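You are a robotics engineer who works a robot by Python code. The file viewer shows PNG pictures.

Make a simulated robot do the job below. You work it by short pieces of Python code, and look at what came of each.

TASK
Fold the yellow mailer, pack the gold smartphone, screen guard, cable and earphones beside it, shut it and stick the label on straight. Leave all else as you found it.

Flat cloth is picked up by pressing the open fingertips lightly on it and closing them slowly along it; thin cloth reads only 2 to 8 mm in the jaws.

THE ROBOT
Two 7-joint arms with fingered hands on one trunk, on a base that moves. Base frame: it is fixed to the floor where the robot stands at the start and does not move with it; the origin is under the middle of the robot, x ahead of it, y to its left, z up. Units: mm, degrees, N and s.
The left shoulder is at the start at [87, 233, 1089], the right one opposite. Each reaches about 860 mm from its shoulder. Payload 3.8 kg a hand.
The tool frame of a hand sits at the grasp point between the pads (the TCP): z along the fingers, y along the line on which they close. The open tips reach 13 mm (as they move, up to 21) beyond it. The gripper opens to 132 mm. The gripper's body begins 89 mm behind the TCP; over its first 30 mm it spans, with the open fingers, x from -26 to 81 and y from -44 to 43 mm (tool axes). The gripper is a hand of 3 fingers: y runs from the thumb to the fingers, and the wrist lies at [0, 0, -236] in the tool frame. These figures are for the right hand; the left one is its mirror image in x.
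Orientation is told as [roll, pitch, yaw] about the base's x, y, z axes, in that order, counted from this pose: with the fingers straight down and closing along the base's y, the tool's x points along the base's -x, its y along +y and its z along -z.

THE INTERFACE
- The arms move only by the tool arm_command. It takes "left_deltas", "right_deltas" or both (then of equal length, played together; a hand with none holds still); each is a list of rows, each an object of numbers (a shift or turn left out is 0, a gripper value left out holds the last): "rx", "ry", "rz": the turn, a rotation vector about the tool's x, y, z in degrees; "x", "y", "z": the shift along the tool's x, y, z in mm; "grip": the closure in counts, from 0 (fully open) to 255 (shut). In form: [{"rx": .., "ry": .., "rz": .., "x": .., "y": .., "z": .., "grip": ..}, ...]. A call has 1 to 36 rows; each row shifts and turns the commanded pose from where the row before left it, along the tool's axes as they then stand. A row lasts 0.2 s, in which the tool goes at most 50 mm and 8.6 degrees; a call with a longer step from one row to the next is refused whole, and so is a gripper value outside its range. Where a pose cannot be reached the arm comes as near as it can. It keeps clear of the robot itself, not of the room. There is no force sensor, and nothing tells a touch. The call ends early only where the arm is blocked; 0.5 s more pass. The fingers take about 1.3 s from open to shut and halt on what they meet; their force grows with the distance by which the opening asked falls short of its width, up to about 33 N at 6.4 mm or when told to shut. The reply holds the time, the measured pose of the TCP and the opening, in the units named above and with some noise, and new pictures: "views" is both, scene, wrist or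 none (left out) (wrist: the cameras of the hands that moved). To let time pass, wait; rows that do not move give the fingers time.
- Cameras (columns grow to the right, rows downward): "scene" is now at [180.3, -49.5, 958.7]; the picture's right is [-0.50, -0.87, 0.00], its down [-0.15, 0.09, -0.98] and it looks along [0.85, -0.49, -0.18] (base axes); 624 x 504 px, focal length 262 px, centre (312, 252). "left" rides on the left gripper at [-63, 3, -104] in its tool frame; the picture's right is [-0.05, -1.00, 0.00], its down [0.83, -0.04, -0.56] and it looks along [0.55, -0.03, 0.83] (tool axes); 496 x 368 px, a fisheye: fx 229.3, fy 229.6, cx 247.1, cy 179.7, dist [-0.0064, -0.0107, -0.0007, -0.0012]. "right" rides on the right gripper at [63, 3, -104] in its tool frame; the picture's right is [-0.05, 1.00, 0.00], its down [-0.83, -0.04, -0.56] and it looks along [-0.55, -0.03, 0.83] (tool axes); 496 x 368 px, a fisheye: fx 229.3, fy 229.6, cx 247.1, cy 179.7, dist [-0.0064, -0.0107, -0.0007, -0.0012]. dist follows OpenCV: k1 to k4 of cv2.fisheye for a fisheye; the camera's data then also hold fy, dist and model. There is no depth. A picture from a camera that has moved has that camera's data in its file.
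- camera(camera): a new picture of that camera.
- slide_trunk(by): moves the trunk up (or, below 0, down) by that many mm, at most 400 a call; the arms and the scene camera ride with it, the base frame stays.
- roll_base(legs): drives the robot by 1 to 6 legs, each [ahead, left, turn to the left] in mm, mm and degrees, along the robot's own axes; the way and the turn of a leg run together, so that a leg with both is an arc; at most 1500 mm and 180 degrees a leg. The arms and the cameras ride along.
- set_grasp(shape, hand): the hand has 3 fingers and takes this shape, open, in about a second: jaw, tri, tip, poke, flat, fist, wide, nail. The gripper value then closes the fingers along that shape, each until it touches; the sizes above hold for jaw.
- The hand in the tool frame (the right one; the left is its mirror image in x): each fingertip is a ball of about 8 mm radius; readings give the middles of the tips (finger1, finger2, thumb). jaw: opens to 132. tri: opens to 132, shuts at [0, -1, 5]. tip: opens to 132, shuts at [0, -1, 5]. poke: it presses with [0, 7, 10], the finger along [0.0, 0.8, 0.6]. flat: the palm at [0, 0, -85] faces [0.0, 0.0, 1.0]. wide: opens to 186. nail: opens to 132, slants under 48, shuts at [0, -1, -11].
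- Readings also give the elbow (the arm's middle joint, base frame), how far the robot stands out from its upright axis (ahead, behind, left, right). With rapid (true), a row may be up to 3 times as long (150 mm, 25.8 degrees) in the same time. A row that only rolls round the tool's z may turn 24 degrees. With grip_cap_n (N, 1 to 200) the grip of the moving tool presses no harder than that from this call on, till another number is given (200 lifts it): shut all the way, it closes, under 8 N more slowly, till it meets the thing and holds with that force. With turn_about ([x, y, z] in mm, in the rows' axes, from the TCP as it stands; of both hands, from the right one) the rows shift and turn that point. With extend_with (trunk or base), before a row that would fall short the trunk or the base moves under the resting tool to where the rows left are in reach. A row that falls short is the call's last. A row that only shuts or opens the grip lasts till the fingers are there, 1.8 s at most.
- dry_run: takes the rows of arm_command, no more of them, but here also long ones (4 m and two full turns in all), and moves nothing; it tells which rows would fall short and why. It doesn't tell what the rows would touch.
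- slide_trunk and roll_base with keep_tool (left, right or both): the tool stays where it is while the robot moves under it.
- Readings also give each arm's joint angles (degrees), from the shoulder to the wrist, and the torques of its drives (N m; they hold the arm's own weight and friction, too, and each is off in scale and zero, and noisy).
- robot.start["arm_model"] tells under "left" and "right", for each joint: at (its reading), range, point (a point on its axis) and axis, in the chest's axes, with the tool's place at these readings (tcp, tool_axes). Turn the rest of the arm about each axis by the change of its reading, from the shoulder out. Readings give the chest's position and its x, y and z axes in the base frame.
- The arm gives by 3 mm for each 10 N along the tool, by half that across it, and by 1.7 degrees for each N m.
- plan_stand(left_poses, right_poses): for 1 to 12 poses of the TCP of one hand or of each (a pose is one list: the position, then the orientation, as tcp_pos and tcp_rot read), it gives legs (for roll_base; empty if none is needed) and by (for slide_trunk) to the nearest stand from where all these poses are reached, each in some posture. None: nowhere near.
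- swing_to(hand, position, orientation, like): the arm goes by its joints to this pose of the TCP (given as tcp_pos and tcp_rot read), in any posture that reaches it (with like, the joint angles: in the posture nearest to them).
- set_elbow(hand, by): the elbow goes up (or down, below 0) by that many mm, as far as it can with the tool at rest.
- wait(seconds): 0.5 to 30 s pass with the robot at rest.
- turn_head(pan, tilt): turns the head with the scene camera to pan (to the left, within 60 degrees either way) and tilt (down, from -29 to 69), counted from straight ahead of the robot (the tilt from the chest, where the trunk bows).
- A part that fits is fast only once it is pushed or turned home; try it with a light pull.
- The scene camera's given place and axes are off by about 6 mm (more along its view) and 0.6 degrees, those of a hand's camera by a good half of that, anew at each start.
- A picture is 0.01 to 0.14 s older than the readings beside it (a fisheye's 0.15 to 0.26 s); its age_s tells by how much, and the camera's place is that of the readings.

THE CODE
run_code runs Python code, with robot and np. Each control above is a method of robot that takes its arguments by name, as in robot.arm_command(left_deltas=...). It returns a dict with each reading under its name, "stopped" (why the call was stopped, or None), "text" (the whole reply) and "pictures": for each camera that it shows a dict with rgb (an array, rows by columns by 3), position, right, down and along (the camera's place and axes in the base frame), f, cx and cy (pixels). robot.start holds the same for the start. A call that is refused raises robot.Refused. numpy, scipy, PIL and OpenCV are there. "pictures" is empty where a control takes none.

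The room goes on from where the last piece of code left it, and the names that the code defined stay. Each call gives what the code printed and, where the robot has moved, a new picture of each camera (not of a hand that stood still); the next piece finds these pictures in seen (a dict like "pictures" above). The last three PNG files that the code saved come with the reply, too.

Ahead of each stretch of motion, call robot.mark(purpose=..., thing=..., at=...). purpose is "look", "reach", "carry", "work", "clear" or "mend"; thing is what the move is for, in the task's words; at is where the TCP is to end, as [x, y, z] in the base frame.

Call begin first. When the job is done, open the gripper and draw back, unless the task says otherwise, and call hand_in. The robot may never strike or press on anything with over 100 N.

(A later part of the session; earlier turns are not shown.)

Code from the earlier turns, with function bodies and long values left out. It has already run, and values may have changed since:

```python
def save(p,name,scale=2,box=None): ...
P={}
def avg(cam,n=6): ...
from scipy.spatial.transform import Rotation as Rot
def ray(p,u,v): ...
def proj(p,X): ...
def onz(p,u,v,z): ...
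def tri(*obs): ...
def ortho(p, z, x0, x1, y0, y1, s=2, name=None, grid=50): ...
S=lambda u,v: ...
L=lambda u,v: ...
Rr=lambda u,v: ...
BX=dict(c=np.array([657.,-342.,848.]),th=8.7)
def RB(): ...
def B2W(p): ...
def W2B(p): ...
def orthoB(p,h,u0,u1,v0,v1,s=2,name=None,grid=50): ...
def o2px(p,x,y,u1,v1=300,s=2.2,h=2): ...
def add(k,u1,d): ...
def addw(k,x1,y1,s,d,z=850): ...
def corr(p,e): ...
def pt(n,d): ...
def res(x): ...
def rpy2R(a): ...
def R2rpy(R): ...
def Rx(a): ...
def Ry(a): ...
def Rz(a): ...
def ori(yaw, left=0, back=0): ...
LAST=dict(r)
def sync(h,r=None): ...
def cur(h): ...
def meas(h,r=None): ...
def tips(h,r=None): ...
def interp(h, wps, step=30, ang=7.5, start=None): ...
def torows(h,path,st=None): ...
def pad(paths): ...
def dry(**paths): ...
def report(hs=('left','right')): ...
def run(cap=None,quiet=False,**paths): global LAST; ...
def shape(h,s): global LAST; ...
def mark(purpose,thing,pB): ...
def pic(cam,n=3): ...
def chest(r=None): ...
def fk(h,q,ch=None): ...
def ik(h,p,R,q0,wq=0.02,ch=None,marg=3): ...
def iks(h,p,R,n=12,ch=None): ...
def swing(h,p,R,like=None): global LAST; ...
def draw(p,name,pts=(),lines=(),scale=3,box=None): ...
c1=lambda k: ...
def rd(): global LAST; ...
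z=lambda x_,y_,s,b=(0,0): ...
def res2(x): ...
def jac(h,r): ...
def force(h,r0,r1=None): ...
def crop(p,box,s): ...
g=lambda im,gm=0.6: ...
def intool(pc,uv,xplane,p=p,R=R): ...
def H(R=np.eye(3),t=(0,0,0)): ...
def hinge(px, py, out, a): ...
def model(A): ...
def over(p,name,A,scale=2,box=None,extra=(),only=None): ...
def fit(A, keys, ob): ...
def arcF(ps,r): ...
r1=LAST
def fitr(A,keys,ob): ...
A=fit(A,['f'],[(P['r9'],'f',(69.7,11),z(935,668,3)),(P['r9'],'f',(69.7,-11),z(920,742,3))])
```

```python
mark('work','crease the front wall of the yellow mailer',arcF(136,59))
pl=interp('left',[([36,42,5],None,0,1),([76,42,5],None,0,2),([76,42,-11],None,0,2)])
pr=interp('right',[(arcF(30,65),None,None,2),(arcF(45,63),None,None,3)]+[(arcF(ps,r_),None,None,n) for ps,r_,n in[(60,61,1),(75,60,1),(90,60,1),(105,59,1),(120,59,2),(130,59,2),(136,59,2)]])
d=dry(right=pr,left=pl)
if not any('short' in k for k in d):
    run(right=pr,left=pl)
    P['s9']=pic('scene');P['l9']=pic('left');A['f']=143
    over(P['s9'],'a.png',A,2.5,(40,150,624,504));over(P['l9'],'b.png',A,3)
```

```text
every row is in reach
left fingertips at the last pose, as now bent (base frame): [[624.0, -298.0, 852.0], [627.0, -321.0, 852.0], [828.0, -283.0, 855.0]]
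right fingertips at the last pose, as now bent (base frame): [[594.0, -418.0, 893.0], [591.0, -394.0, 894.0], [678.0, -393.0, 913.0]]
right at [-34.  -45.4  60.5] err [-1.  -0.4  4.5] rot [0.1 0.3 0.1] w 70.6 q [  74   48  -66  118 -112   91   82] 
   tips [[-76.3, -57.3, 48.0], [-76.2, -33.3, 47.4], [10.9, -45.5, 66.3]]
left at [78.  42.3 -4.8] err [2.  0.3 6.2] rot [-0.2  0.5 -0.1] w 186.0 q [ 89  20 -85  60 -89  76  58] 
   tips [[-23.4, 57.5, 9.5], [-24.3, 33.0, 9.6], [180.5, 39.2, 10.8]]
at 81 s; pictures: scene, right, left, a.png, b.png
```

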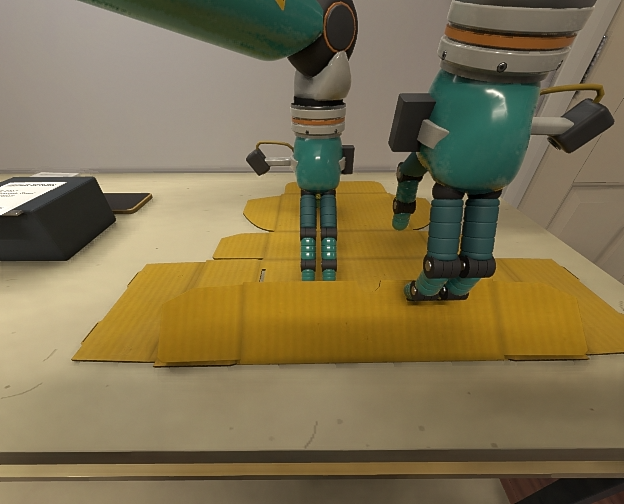

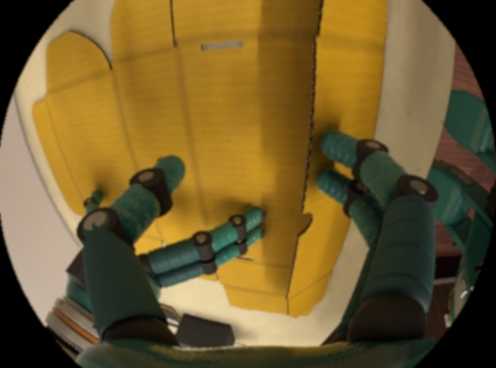

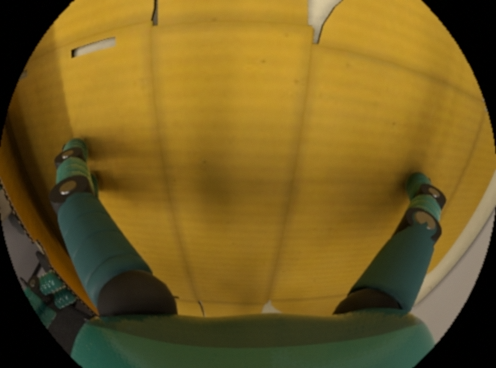

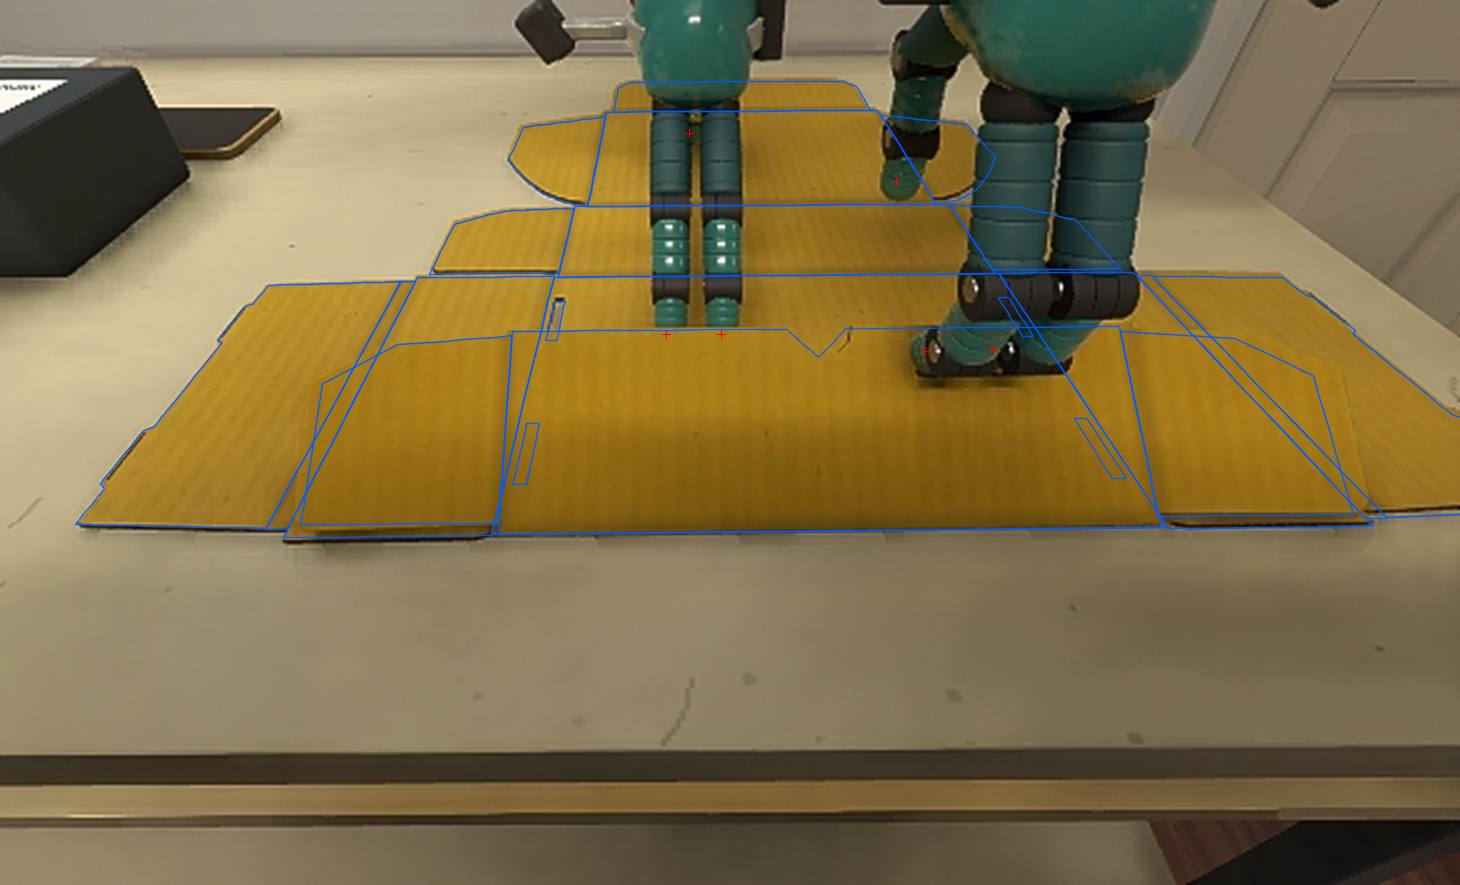

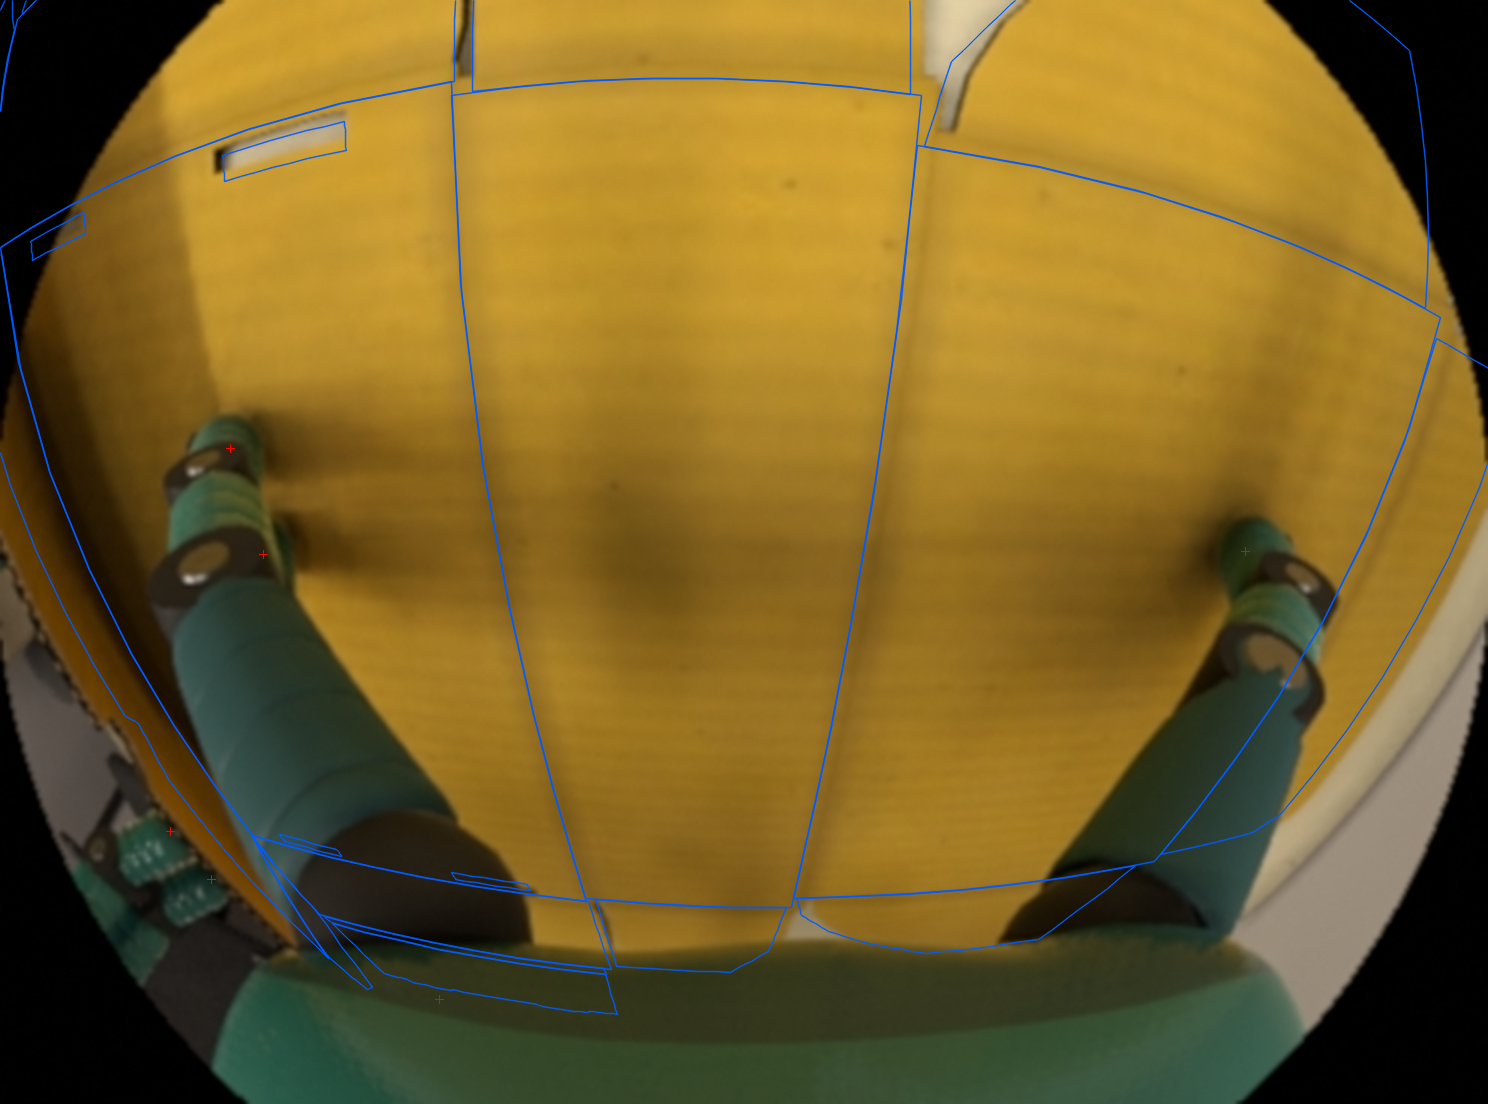

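```python
run(right=interp('right',[(arcF(143,59),None,None,2)]))
P['r9']=pic('right');A['f']=143;over(P['r9'],'a.png',A,2)
run(right=interp('right',[(arcF(ps,r_),None,None,n) for ps,r_,n in[(125,59,1),(105,60,1),(85,60,1),(70,61,1),(56,62,2)]]))
P['r9']=pic('right');A['f']=85;over(P['r9'],'b.png',A,3)
```

```text
right at [-31.8 -44.2  59.4] err [-3.5  0.8  8.9] rot [-0.   0.9  0.2] w 71.3 q [  74   47  -66  117 -111   91   80] 
   tips [[-75.0, -56.7, 45.8], [-75.2, -33.0, 45.7], [13.2, -44.3, 64.8]]
right at [-109.9  -44.7   67.7] err [0.3 0.3 1.3] rot [ 0.2 -0.4 -0. ] w 70.7 q [  72   49  -66  134 -113   96   95] 
   tips [[-151.4, -55.9, 53.0], [-150.3, -32.6, 53.3], [-65.0, -44.9, 74.1]]
at 85 s; pictures: scene, right, a.png, b.png
```

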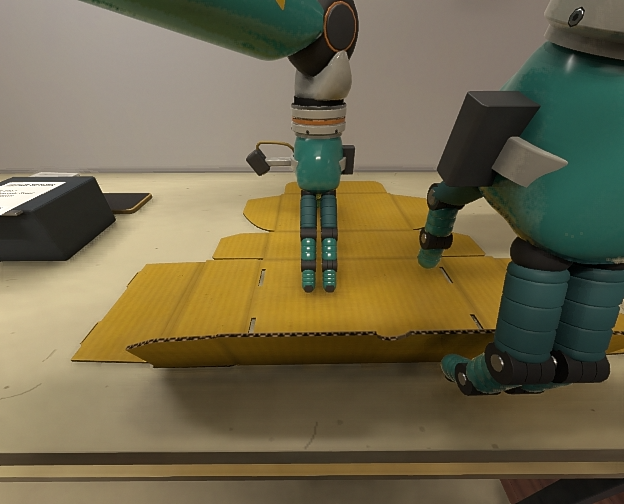

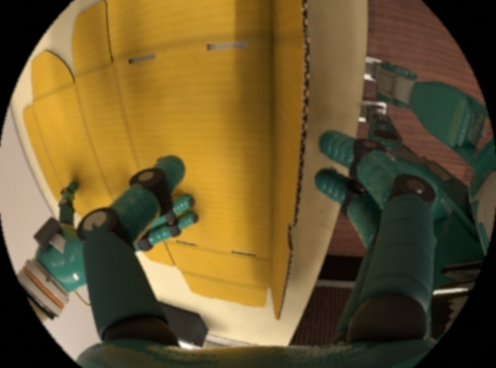

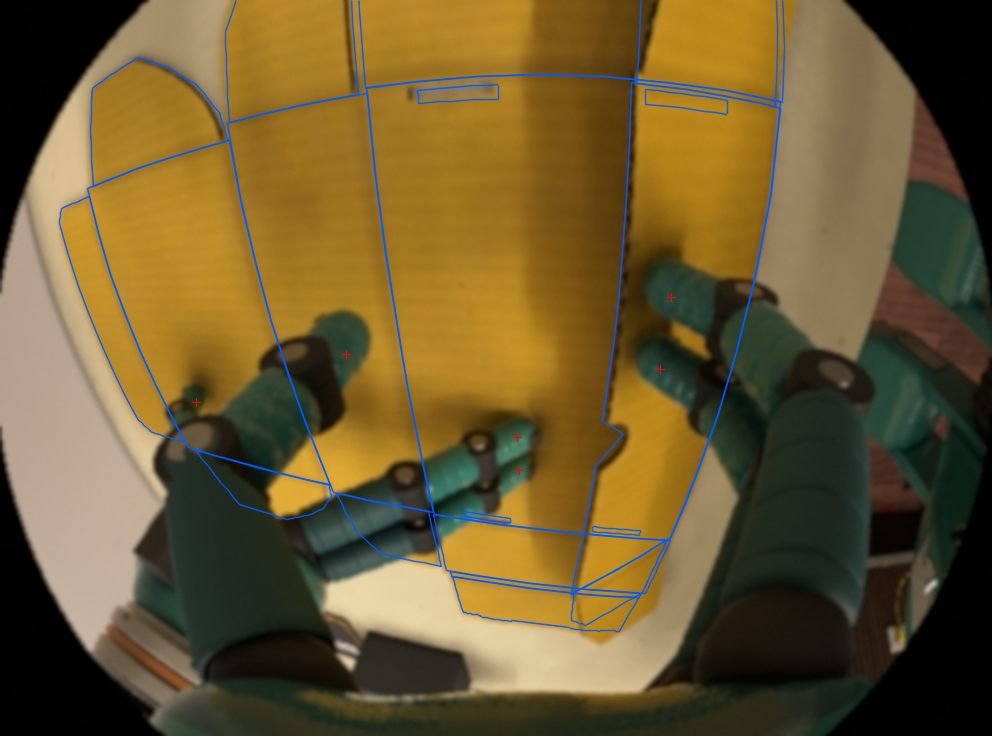

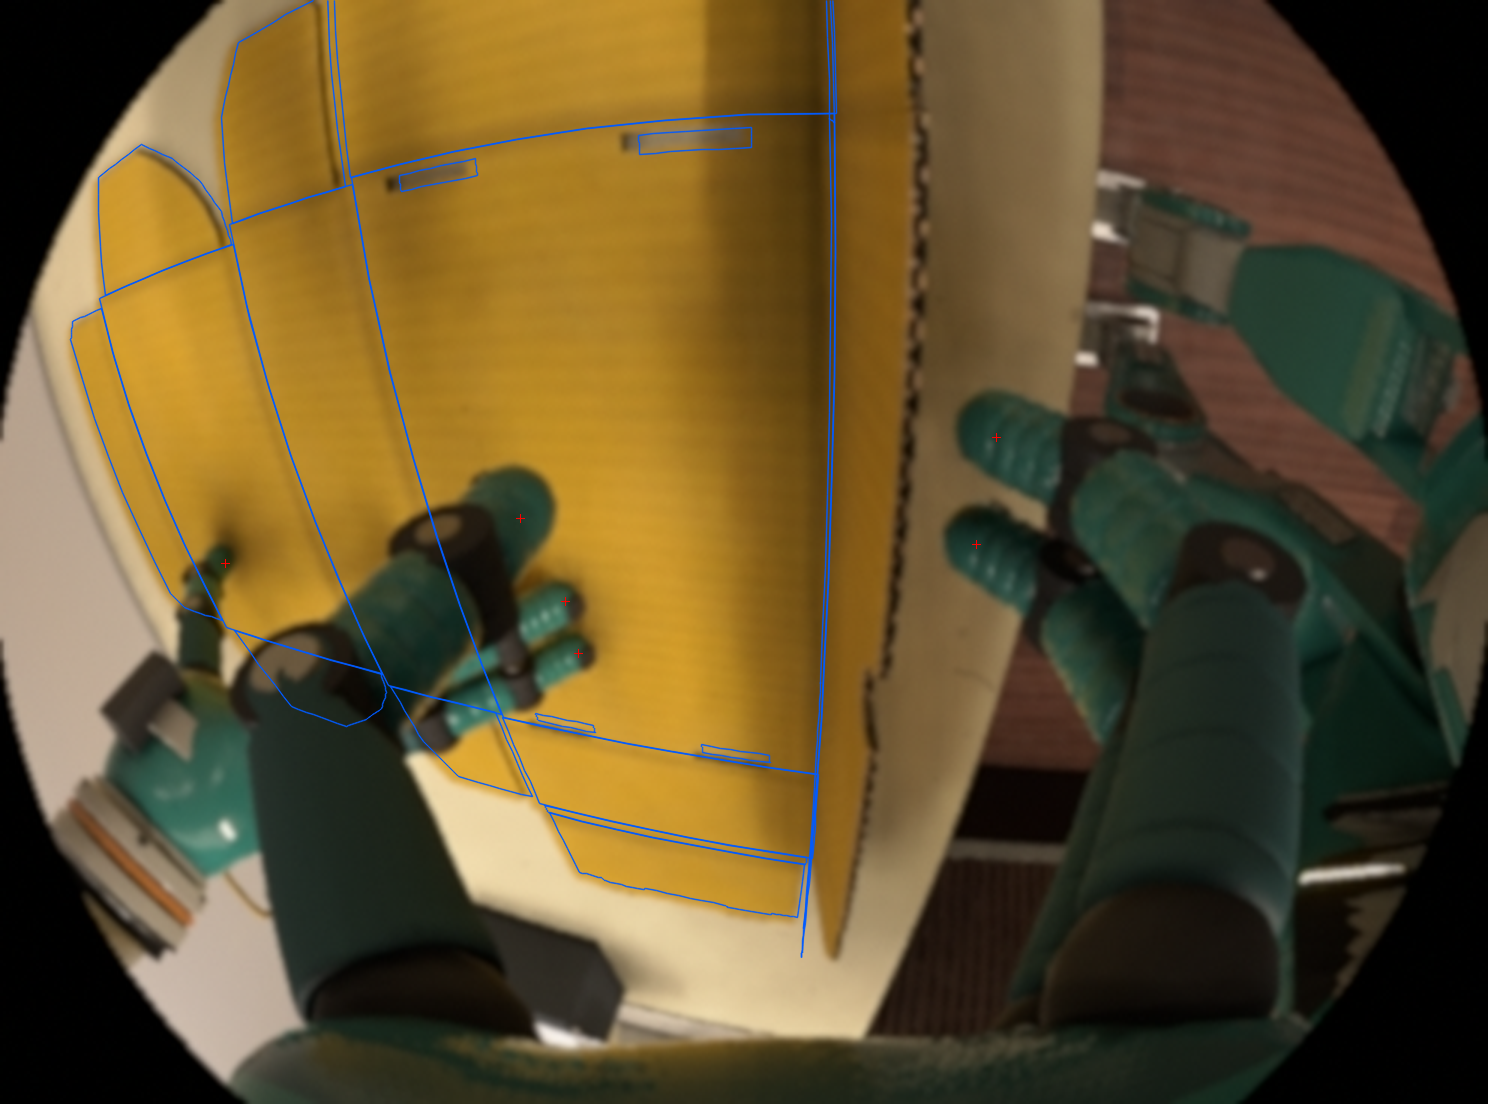

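```python
A=fit(A,['f'],[(P['r9'],'f',(69.7,11),z(885,677,3)),(P['r9'],'f',(69.7,-11),z(872,750,3))])
def toolcam(h):
    pc=pic(h,1);p,R=meas(h);q=dict(pc)
    q['position']=R.T@(W2B(pc['position'])-p)
    for k in('right','down','along'): q[k]=R.T@RB().T@pc[k]
    return q
TC={h:toolcam(h) for h in('left','right')}
def it(h,uv,xp):
    o,d=ray(TC[h],*uv);xp=xp*(1 if h=='right' else -1);return (o+d*(xp-o[0])/d[0])[1:]
for nm,h,pts in[('open','right',[(1197,442),(1252,558),(330,533),(302,655)]),('71','right',[(1112,433),(1248,552),(440,527),(290,660)]),('wide','left',[(203,464),(205,560),(1302,576),(1275,662)]),('shut','left',[(635,397),(480,488),(892,483),(1075,583)])]:
    print(nm,[it(h,z(a,b,3),xp) for (a,b),xp in zip(pts,(22,23.5,10,11.5))])
p,R=meas('left');P['s9']=pic('scene')
draw(P['s9'],'a.png',[p+R@[x_,0,z_] for x_ in(-81,-45,-28,0,28,45) for z_ in(-89,-138,-180,-236)],[],4,(200,0,420,310))
```

```text
{'f': 74.3} res [-0.4  1.5  0.6 -0.5]
open [array([ 70.7, -18. ]), array([ 57.9, -50.7]), array([-75.8, -14. ]), array([-61.2, -47.2])]
71 [array([ 55.4, -15.1]), array([ 58. , -49.5]), array([-52.2, -14.3]), array([-62.8, -48.3])]
wide [array([ 85.8, -36.6]), array([ 63.7, -61.9]), array([-95. , -37.7]), array([-67.9, -60.1])]
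shut [array([ 20.4, -13.7]), array([ 34.1, -45.2]), array([-20.3, -15.2]), array([-40.9, -42.8])]
at 85 s; pictures: a.png
```

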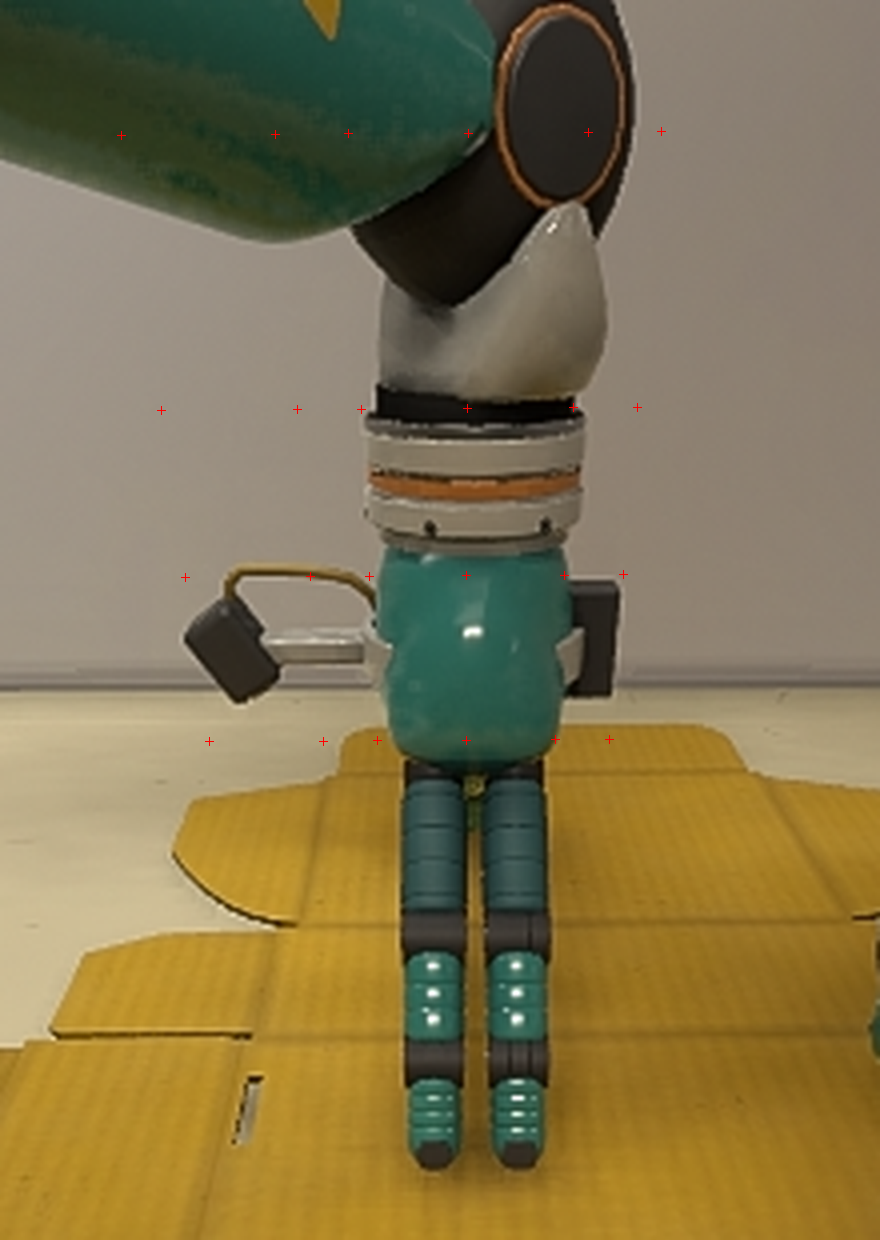

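```python
def rebase(A):
    BX['c']=B2W([A['u'],A['v'],0]);BX['th']+=A['th'];A=dict(A,u=0,v=0,th=0);return A
A=rebase(A);print(BX)
OP=[0,41,71,132,186]
JT=np.array([[[8,4],[21,-14],[37,-44]],[[28.5,5],[42,-13.5],[52,-47]],[[44,5],[54,-15],[60,-49]],[[74,5],[72,-17],[59,-49]],[[102,-13],[88,-35],[65,-61]]],float)
def joints(op,shp='jaw'):
    J=np.array([[np.interp(op,OP,JT[:,i,j]) for j in(0,1)] for i in range(3)])
    if shp=='nail' and op<50: J=np.array([[op/2+8,-12],[op/2+29,-19],[op/2+42,-51]])
    return np.vstack([J,[32,-90]])
def spheres(h,p,R,op,shp='jaw'):
    sx=1 if h=='right' else -1;J=joints(op,shp);out=[]
    for nm,x_,sy in(('fc',12,1),('fb',-12,1),('th',0,-1)):
        for k,(r0_,r1_,n) in enumerate([(8,10,3),(10,11.5,4),(11.5,11,5)]):
            for t in np.arange(n)/n:
                y_,z_=J[k]*(1-t)+J[k+1]*t;out.append((nm+('tip' if k==0 and t==0 else 'L%d'%k),[sx*x_,sy*y_,z_],r0_+(r1_-r0_)*t))
    for y_ in(-20,0,20):
        for z_ in(-108,-125): out.append(('palm',[0,y_,z_],25))
    for y_ in(-30,30):
        for x_ in(-12,12): out.append(('palm',[x_,y_,-97],13))
    out+=[('wrist',[0,0,-158],33),('wrist',[0,0,-190],33),('wrist',[0,0,-236],52),('cam',[sx*67,3,-113],18),('cam',[sx*42,3,-115],9),('block',[-sx*34,0,-110],14),('block',[-sx*34,0,-128],14)]
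    return [o[0] for o in out],np.array([o[1] for o in out])@R.T+p,np.array([o[2] for o in out])
def pdist(X,poly,F):
    Q=(X-F[:3,3])@F[:3,:3];pl=((poly-F[:3,3])@F[:3,:3])[:,:2];a=pl[:-1];b=pl[1:];ab=b-a
    t=np.clip(((Q[:,None,:2]-a)*ab).sum(-1)/np.maximum((ab**2).sum(-1),1e-9),0,1)
    d2=np.linalg.norm(Q[:,None,:2]-(a+t[...,None]*ab),axis=-1).min(1)
    cr=ab[:,0]*(Q[:,None,1]-a[:,1])-ab[:,1]*(Q[:,None,0]-a[:,0])
    up=(a[:,1]<=Q[:,None,1])&(b[:,1]>Q[:,None,1])&(cr>0);dn=(a[:,1]>Q[:,None,1])&(b[:,1]<=Q[:,None,1])&(cr<0)
    ins=(up.sum(1)-dn.sum(1))!=0
    return np.hypot(np.where(ins,0,d2),Q[:,2]+1)-1
def clear(h,p,R,op,A,thr=4,shp='jaw',skip=()):
    nm,X,r=spheres(h,np.array(p,float),R,op,shp);m,F=model(A);out={}
    for k in list(F)+['table']:
        if k in skip: continue
        d=(X[:,2] if k=='table' else pdist(X,m[k],F[k]))-r
        for i in np.where(d<thr)[0]: out[nm[i]+':'+k]=round(min(out.get(nm[i]+':'+k,99),d[i]))
    return out
def two_point(h,Pf,Pt,e,which='fc',side=1):
    # hand with one finger tip at Pf and the thumb tip at Pt; z points inward (-side*v) at elevation e
    Pf=np.array(Pf,float);Pt=np.array(Pt,float);D=Pf-Pt;xf=(1 if h=='right' else -1)*{'fc':12,'fb':-12,'mid':0}[which]
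    op=np.sqrt(D@D-xf**2)-16;zt=joints(op)[0,1];dl=np.array([xf,op+16,0]);dl/=np.linalg.norm(dl);Dn=D/np.linalg.norm(D)
    best=None
    for a in np.arange(-85,85,0.25):
        zz=np.array([np.sin(np.radians(a))*np.cos(np.radians(e)),-side*np.cos(np.radians(a))*np.cos(np.radians(e)),-np.sin(np.radians(e))])
        if best is None or abs(zz@Dn)<best[0]: best=(abs(zz@Dn),zz,a)
    zz=best[1]-Dn*(best[1]@Dn);zz/=np.linalg.norm(zz)
    R=np.stack([Dn,zz,np.cross(Dn,zz)],1)@np.stack([dl,[0,0,1],np.cross(dl,[0,0,1])],1).T
    return Pt-R@[0,-(op/2+8),zt],R,op,best[2]
def backpt(phi,r,v,gap=10):
    c,s=np.cos(np.radians(phi)),np.sin(np.radians(phi));return np.array([71.5+r*c+gap*s,v,2+r*s-gap*c])
for e,pp in[(42,(-15,150)),(35,(-15,150)),(42,(0,165)),(38,(5,150))]:
    print('thumb pushes',e,pp)
    for phi in(20,45,70,90,105,120,140):
        p,R,op,a=two_point('left',[pp[0],pp[1],10],backpt(phi,54,98),e)
        print(' ',phi,round(op),a,clear('left',p,R,op,dict(A,b=phi),skip=('b',)))
for e,pp in[(25,(-15,150)),(22,(0,150))]:
    print('fingers push',e,pp)
    for phi in(40,70,90,105,120,140):
        p,R,op,a=two_point('left',backpt(phi,48,98,14),[pp[0],pp[1],10],e,'mid')
        print(' ',phi,round(op),a,clear('left',p,R,op,dict(A,b=phi),skip=('b',)))
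```

```text
{'c': array([ 614.9, -355.9,  849.3]), 'th': np.float64(7.778741714759455)}
thumb pushes 42 (-15, 150)
  20 133 -20.0 {'thL0:lid': 0, 'thL1:lid': 1, 'thL0:ebL': -6, 'thL1:ebL': -7, 'fctip:oL': 0, 'thL0:dL': 1, 'thL1:dL': 0, 'fctip:table': 2, 'thtip:table': 3}
  45 127 -13.0 {'thL0:lid': -1, 'thL1:lid': -2, 'thL0:ebL': -5, 'thL1:ebL': -10, 'fctip:oL': 0, 'thL0:dL': -1, 'thL1:dL': -5, 'fctip:table': 2}
  70 115 -8.0 {'thL0:lid': 0, 'thL1:lid': 0, 'thL0:ebL': -1, 'thL1:ebL': -4, 'fctip:oL': 0, 'fcL0:oL': 4, 'thL0:dL': 0, 'thL1:dL': -11, 'thL2:dL': -8, 'fctip:table': 2}
  90 102 -6.0 {'thL0:lid': 3, 'thL0:ebL': 4, 'thL1:ebL': 3, 'fctip:oL': 0, 'fcL0:oL': 4, 'thL0:dL': 4, 'thL1:dL': 2, 'thL2:dL': -3, 'fctip:table': 2}
  105 91 -6.75 {'fctip:oL': 0, 'fcL0:oL': 3, 'palm:dL': 3, 'fctip:table': 2}
  120 80 -10.0 {'fctip:oL': 0, 'fcL0:oL': 3, 'fctip:table': 2}
  140 64 -20.25 {'fctip:oL': 0, 'fcL0:oL': 2, 'fctip:table': 2}
thumb pushes 35 (-15, 150)
  20 133 -20.0 {'thL0:lid': 1, 'thL1:lid': 2, 'thL0:ebL': -6, 'thL1:ebL': -9, 'fctip:oL': 0, 'fcL0:oL': 3, 'thL0:dL': 2, 'thL1:dL': 0, 'fctip:table': 2, 'thtip:table': 3}
  45 127 -15.0 {'thL0:lid': 0, 'thL1:lid': 0, 'thL0:ebL': -4, 'thL1:ebL': -10, 'thL2:ebL': 3, 'fctip:oL': 0, 'fcL0:oL': 4, 'thL0:dL': 1, 'thL1:dL': -4, 'fctip:table': 2}
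  70 115 -11.75 {'thL0:lid': 2, 'thL1:lid': 2, 'thL0:ebL': 0, 'thL1:ebL': -3, 'fctip:oL': 0, 'fcL0:oL': 3, 'thL0:dL': 2, 'thL1:dL': -5, 'thL2:dL': -4, 'fctip:table': 2}
  90 102 -11.25 {'fctip:oL': 0, 'fcL0:oL': 3, 'fctip:table': 2}
  105 91 -12.75 {'fctip:oL': 0, 'fcL0:oL': 2, 'fctip:table': 2}
  120 80 -16.5 {'fctip:oL': 0, 'fcL0:oL': 2, 'fctip:table': 2}
  140 64 -26.0 {'fctip:oL': 0, 'fcL0:oL': 2, 'fctip:table': 2, 'fcL0:table': 4}
thumb pushes 42 (0, 165)
  20 126 -27.75 {'thL0:lid': -2, 'thL1:lid': -2, 'thL0:ebL': -5, 'thL1:ebL': -9, 'fctip:oL': 0, 'thL0:dL': -1, 'thL1:dL': -4, 'fctip:table': 2, 'thtip:table': 3}
  45 120 -21.0 {'thL0:lid': -2, 'thL1:lid': -3, 'thL0:ebL': -3, 'thL1:ebL': -8, 'fctip:oL': 0, 'thL0:dL': -1, 'thL1:dL': -10, 'thL2:dL': 0, 'fctip:table': 2}
  70 110 -16.75 {'thL0:lid': 1, 'thL1:lid': 1, 'thL0:ebL': 1, 'thL1:ebL': 0, 'fctip:oL': 0, 'fcL0:oL': 4, 'thL0:dL': 1, 'thL1:dL': -6, 'thL2:dL': -8, 'fctip:table': 2}
  90 98 -16.25 {'fctip:oL': 0, 'fcL0:oL': 3, 'palm:dL': 3, 'fctip:table': 2}
  105 89 -18.5 {'fctip:oL': 0, 'fcL0:oL': 3, 'fctip:table': 2}
  120 79 -24.25 {'fctip:oL': 0, 'fcL0:oL': 3, 'fctip:table': 2}
  140 67 -37.5 {'fctip:oL': 0, 'fcL0:oL': 3, 'fctip:table': 2}
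thumb pushes 38 (5, 150)
  20 115 -23.0 {'thL0:lid': -2, 'thL1:lid': -3, 'thL0:ebL': -4, 'thL1:ebL': -10, 'fctip:oL': 0, 'fcL0:oL': 4, 'thL0:dL': -1, 'thL1:dL': -5, 'fctip:table': 2, 'thtip:table': 3}
  45 109 -16.5 {'thL0:lid': -1, 'thL1:lid': -2, 'thL0:ebL': -2, 'thL1:ebL': -6, 'fctip:oL': 0, 'fcL0:oL': 4, 'thL0:dL': -1, 'thL1:dL': -9, 'thL2:dL': -4, 'fctip:table': 2}
  70 98 -12.25 {'thL0:lid': 2, 'thL1:lid': 2, 'thL0:ebL': 2, 'thL1:ebL': 1, 'fctip:oL': 0, 'fcL0:oL': 3, 'thL0:dL': 2, 'thL1:dL': -3, 'thL2:dL': -6, 'fctip:table': 2}
  90 87 -11.25 {'fctip:oL': 0, 'fcL0:oL': 3, 'fctip:table': 2}
  105 77 -13.0 {'fctip:oL': 0, 'fcL0:oL': 2, 'fctip:table': 2}
  120 66 -18.25 {'fctip:oL': 0, 'fcL0:oL': 2, 'fctip:table': 2, 'fcL0:table': 4}
  140 53 -32.5 {'fctip:oL': 0, 'fcL0:oL': 2, 'fctip:table': 2, 'fcL0:table': 4}
fingers push 25 (-15, 150)
  40 127 -19.25 {'fcL0:lid': 0, 'fcL1:lid': -1, 'fcL0:ebL': -3, 'fcL1:ebL': -10, 'fcL2:ebL': -1, 'fbL1:ebL': 0, 'fbL2:ebL': -8, 'thtip:oL': 0, 'thL0:oL': 2, 'fcL0:dL': 1, 'fcL1:dL': -2, 'fbtip:table': 3, 'thtip:table': 2}
  70 115 -17.25 {'fcL0:lid': -1, 'fcL1:lid': 0, 'fcL0:ebL': 0, 'fcL1:ebL': -3, 'fcL2:ebL': 2, 'thtip:oL': 0, 'thL0:oL': 2, 'fcL0:dL': 0, 'fcL1:dL': -3, 'fcL2:dL': 0, 'thtip:table': 2}
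  90 104 -17.75 {'fcL0:lid': 4, 'thtip:oL': 0, 'thL0:oL': 2, 'thtip:table': 2, 'thL0:table': 4}
  105 94 -19.5 {'thtip:oL': 0, 'thL0:oL': 1, 'thtip:table': 2, 'thL0:table': 3}
  120 84 -22.75 {'thtip:oL': 0, 'thL0:oL': 1, 'thL1:oL': 3, 'thtip:table': 2, 'thL0:table': 3}
  140 69 -30.0 {'thtip:oL': 0, 'thL0:oL': 1, 'thL1:oL': 2, 'thtip:table': 2, 'thL0:table': 3}
fingers push 22 (0, 150)
  40 113 -21.75 {'fcL0:lid': -1, 'fcL1:lid': -3, 'fcL0:ebL': -3, 'fcL1:ebL': -10, 'fcL2:ebL': -2, 'fbL2:ebL': 1, 'thtip:oL': 0, 'thL0:oL': 2, 'fcL0:dL': 0, 'fcL1:dL': -6, 'fcL2:dL': 0, 'fbtip:table': 3, 'thtip:table': 2, 'thL0:table': 4}
  70 102 -20.75 {'fcL0:lid': 0, 'fcL1:lid': 2, 'fcL0:ebL': 1, 'fcL1:ebL': 1, 'thtip:oL': 0, 'thL0:oL': 2, 'fcL0:dL': 1, 'fcL1:dL': 1, 'thtip:table': 2, 'thL0:table': 4}
  90 92 -22.0 {'thtip:oL': 0, 'thL0:oL': 1, 'thL1:oL': 3, 'thtip:table': 2, 'thL0:table': 3}
  105 83 -24.75 {'thtip:oL': 0, 'thL0:oL': 1, 'thL1:oL': 2, 'thtip:table': 2, 'thL0:table': 3}
  120 73 -29.25 {'thtip:oL': 0, 'thL0:oL': 0, 'thL1:oL': 1, 'thtip:table': 2, 'thL0:table': 2, 'thL1:table': 3}
  140 60 -38.5 {'thtip:oL': 0, 'thL0:oL': 0, 'thL1:oL': 0, 'thL1:sL': 4, 'thtip:table': 2, 'thL0:table': 2, 'thL1:table': 2}
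at 85 s; pictures: none, as the robot has not moved
```

```python
Rp=ori(90,0,8);pp=np.array([-79.2,35,49.5])+11*Rp[:,2];print(pp,cur('right')[0],cur('left')[0])
mark('reach','front wall of the yellow mailer',pp)
pr=interp('right',[([-72,-5,56],ori(90,0,10),130,3),(pp+[-3,0,0],Rp,150,3),(pp,Rp,255,3)])
d=dry(right=pr)
if not any('short' in k for k in d):
    run(right=pr,quiet=True);run(right=[pr[-1]]*4);print(LAST['right_fingertips'])
```

```text
[-77.7  35.   38.6] [-65.6 -47.3  66.4] [118.8  43.4 -11. ]
every row is in reach
right fingertips at the last pose, as now bent (base frame): [[494.0, -349.0, 878.0], [491.0, -326.0, 878.0], [579.0, -326.0, 892.0]]
right at [-76.7  36.2  40.4] err [1.  1.2 1.8] rot [-0.  -0.3 -0.1] w 10.1 q [  74   32  -70  122 -114   98  101] 
   tips [[-91.9, 24.2, 48.2], [-94.7, 47.9, 48.9], [-67.7, 36.1, 53.7]]
[[12.0, 13.9, -9.9], [-11.7, 16.6, -11.0], [0.1, -10.8, -11.9]]
at 88 s; pictures: scene, right
```

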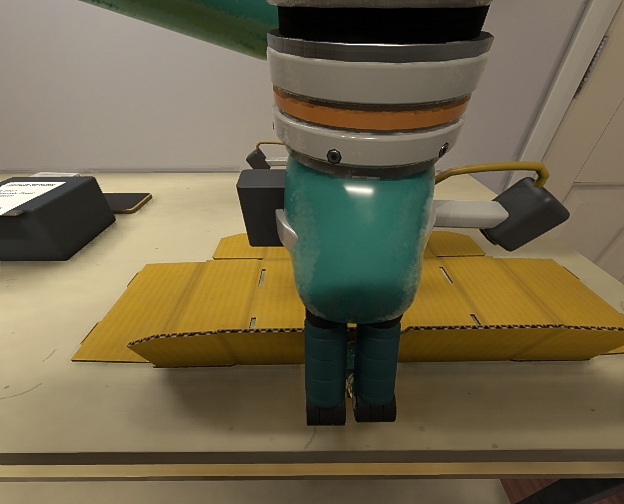

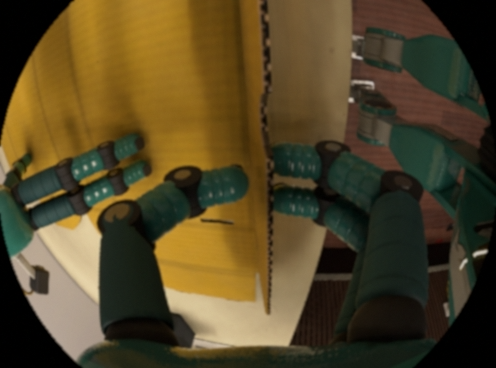

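```python
LAST=robot.wait(seconds=1);report(['right']);print(LAST['right_fingertips'])
def rollpose(p,R,a,vp=-200):
    c=np.array([0,vp,0.]);return c+Rx(a)@(np.array(p,float)-c),Rx(a)@R
# insertion in the blank's own frame
for e in(26,32):
  for vt in(205,170,135,98):
    p,R,op,a=two_point('left',[-18,vt+42,17],[120,vt,-11],e)
    pw,Rw=rollpose(p,R,11)
    print(e,vt,round(op),a,clear('left',p,R,op,A,skip=('table',)),clear('left',pw,Rw,op,A,skip=tuple(model(A)[1])),pw)
```

```text
right at [-76.2  36.   40.5] err [1.4 1.  1.9] rot [-0.1 -0.4  0. ] w 1.3 q [  74   32  -70  123 -114   98  101] 
   tips [[-87.8, 24.2, 50.8], [-88.4, 47.6, 51.2], [-73.1, 35.8, 55.8]]
[[11.8, 9.9, -11.9], [-11.6, 10.5, -12.4], [0.2, -5.3, -14.7]]
26 205 130 -22.25 {} {} [ 53.4 217.3  91.7]
26 170 130 -22.25 {'thtip:ebL': 3, 'thL0:ebL': -5, 'thL1:ebL': -2} {} [ 53.4 183.   85. ]
26 135 130 -22.25 {'thtip:ebL': 3, 'thL0:ebL': -5, 'thL1:ebL': -9, 'thL2:ebL': 3} {} [ 53.4 148.6  78.3]
26 98 130 -22.25 {'thtip:b': 3, 'thL0:b': -5, 'thL1:b': -7, 'thL0:ebL': -4, 'thL1:ebL': -9, 'thL2:ebL': 3, 'cam:iL': -4} {} [ 53.4 112.3  71.3]
32 205 130 -24.0 {} {} [ 53.2 216.5  91.7]
32 170 130 -24.0 {'thtip:ebL': 3, 'thL0:ebL': -6, 'thL1:ebL': -4} {} [ 53.2 182.2  85. ]
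32 135 130 -24.0 {'thtip:ebL': 3, 'thL0:ebL': -6, 'thL1:ebL': -11} {} [ 53.2 147.8  78.3]
32 98 130 -24.0 {'thtip:b': 3, 'thL0:b': -6, 'thL1:b': -9, 'thL0:ebL': -5, 'thL1:ebL': -11} {} [ 53.2 111.5  71.2]
at 90 s; pictures: scene, right
```

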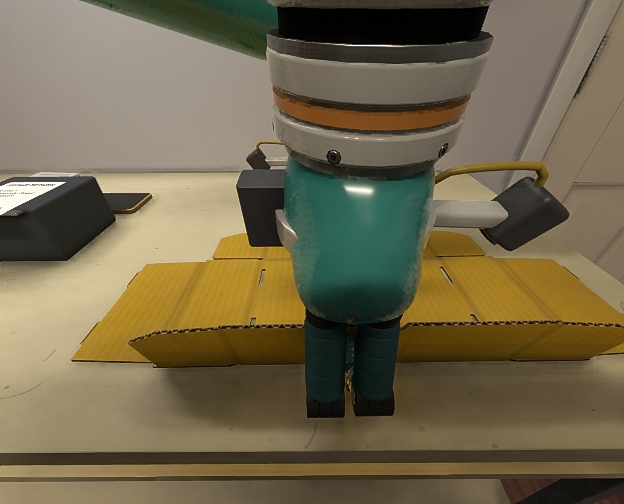

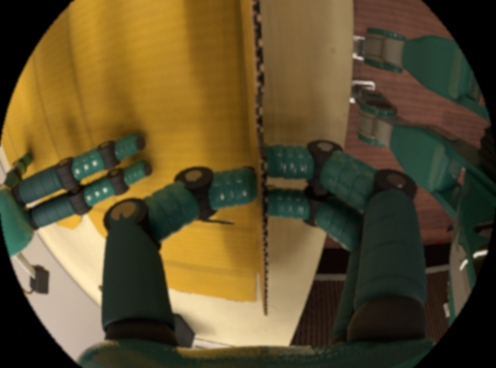

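```python
def gw(op): return float(np.clip(255*(1-op/186),0,255))
def gj(op): return float(np.clip(255*(1-op/132),0,255))
def Aroll(A,a,vp=-200):
    c=np.array([0,vp,0.]);t=c+Rx(a)@(np.array([0,0,2.])-c);return dict(A,roll=a,v=t[1],w=t[2]-2)
p,R,op,a=two_point('left',[-18,215+42,20],[120,215,-14],30)
pH,RH=rollpose(p,R,11)
p0,R0_=cur('left');Rm=R0_@Rot.from_rotvec(0.5*Rot.from_matrix(R0_.T@RH).as_rotvec()).as_matrix()
pl=interp('left',[([115,55,30],None,0,2),([85,150,95],Rm,gw(150),5),(pH,RH,gw(op),5)])
pR0,RR0=cur('right')
rolls=[0]*6+list(np.linspace(0,11,7)[1:])
pr=[rollpose(pR0,RR0,a_)+(255,) for a_ in rolls]
print(len(pl),len(pr))
for (p_,R_,g_),a_ in zip(pl,rolls): print(p_,clear('left',p_,R_,186*(1-g_/255),Aroll(A,a_)))
d=dry(left=pl,right=pr)
```

```text
12 12
[116.9  49.2   9.5] {}
[115.  55.  30.] {}
[109.  74.  43.] {}
[103.  93.  56.] {}
[ 97. 112.  69.] {}
[ 91. 131.  82.] {}
[ 85. 150.  95.] {}
[ 78.7 165.3  94.7] {}
[ 72.4 180.6  94.4] {}
[ 66.1 195.9  94.1] {}
[ 59.8 211.2  93.8] {}
[ 53.5 226.5  93.5] {}
every row is in reach
left fingertips at the last pose, as now bent (base frame): [[543.0, -101.0, 978.0], [547.0, -117.0, 995.0], [738.0, -117.0, 919.0]]
right fingertips at the last pose, as now bent (base frame): [[526.0, -359.0, 941.0], [523.0, -336.0, 946.0], [539.0, -346.0, 948.0]]
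at 90 s; pictures: scene
```

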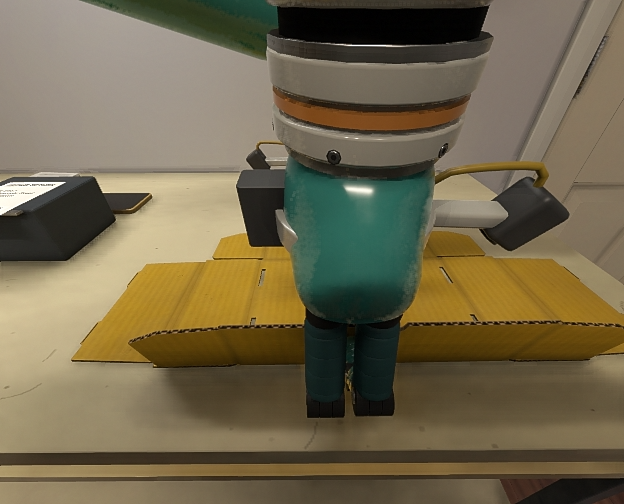

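```python
CARD=[W2B(tri((c1('s1'),315,84),(c1('s2'),313,180))[0]),W2B(onz(c1('s2'),292,365,849.3)),W2B(onz(c1('s2'),317,306,849.3))];print(CARD)
def elbows(h,path,every=3):
    q=np.array(LAST[h+'_joint angles'])
    for i,(p_,R_,g_) in enumerate(path):
        q,e=ik(h,p_,R_,q)
        if i%every==0 or i==len(path)-1: c=fk(h,q)[2];print(i,q.round().astype(int),round(e,1),'elbow',c[3].round(),'wrist',c[5].round())
elbows('left',pl)
mark('work','tip the yellow mailer to get under its back wall',pH)
run(left=pl,right=pr);print(W2B(LAST['left_elbow']))
P['s10']=pic('scene');P['l10']=pic('left');A['f']=82;Ar=Aroll(A,11)
over(P['s10'],'a.png',Ar,2.4,(0,100,624,504));over(P['l10'],'b.png',Ar,3)
```

```text
[array([ 70.3, 531.3, 246.5]), array([-60.4, 532.1,   0. ]), array([120.9, 533.3,   0. ])]
0 [ 90  22 -85  65 -89  76  61] 0.0 elbow [-49. 288. 316.] wrist [117.  49. 246.]
3 [ 88  36 -79  77 -82  77  56] 0.0 elbow [-56. 366. 332.] wrist [122. 130. 289.]
6 [ 82  50 -70  82 -69  78  45] 0.0 elbow [-85. 444. 328.] wrist [131. 239. 309.]
9 [ 72  56 -64  79 -57  81  31] 0.0 elbow [-116.  487.  300.] wrist [137. 330. 275.]
11 [ 66  58 -60  74 -49  85  22] 0.0 elbow [-133.  504.  282.] wrist [139. 386. 245.]
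left at [ 53.7 227.6  95.3] err [0.2 1.1 1.8] rot [-0.2 -0.3 -0.2] w 131.1 q [ 66  58 -60  75 -48  85  21] 
   tips [[-18.2, 245.1, 107.8], [-15.4, 228.2, 124.3], [121.0, 211.4, 68.3]]
right at [-75.5  22.9  83.7] err [ 2.2 -0.4  1. ] rot [-0.1 -0.6  0. ] w 0.1 q [  71   42  -61  131 -110   92   98] 
   tips [[-86.7, 8.4, 90.1], [-88.3, 33.3, 95.5], [-73.2, 19.7, 96.7]]
[-131.5  506.3  282.2]
at 93 s; pictures: scene, right, left, a.png, b.png
```

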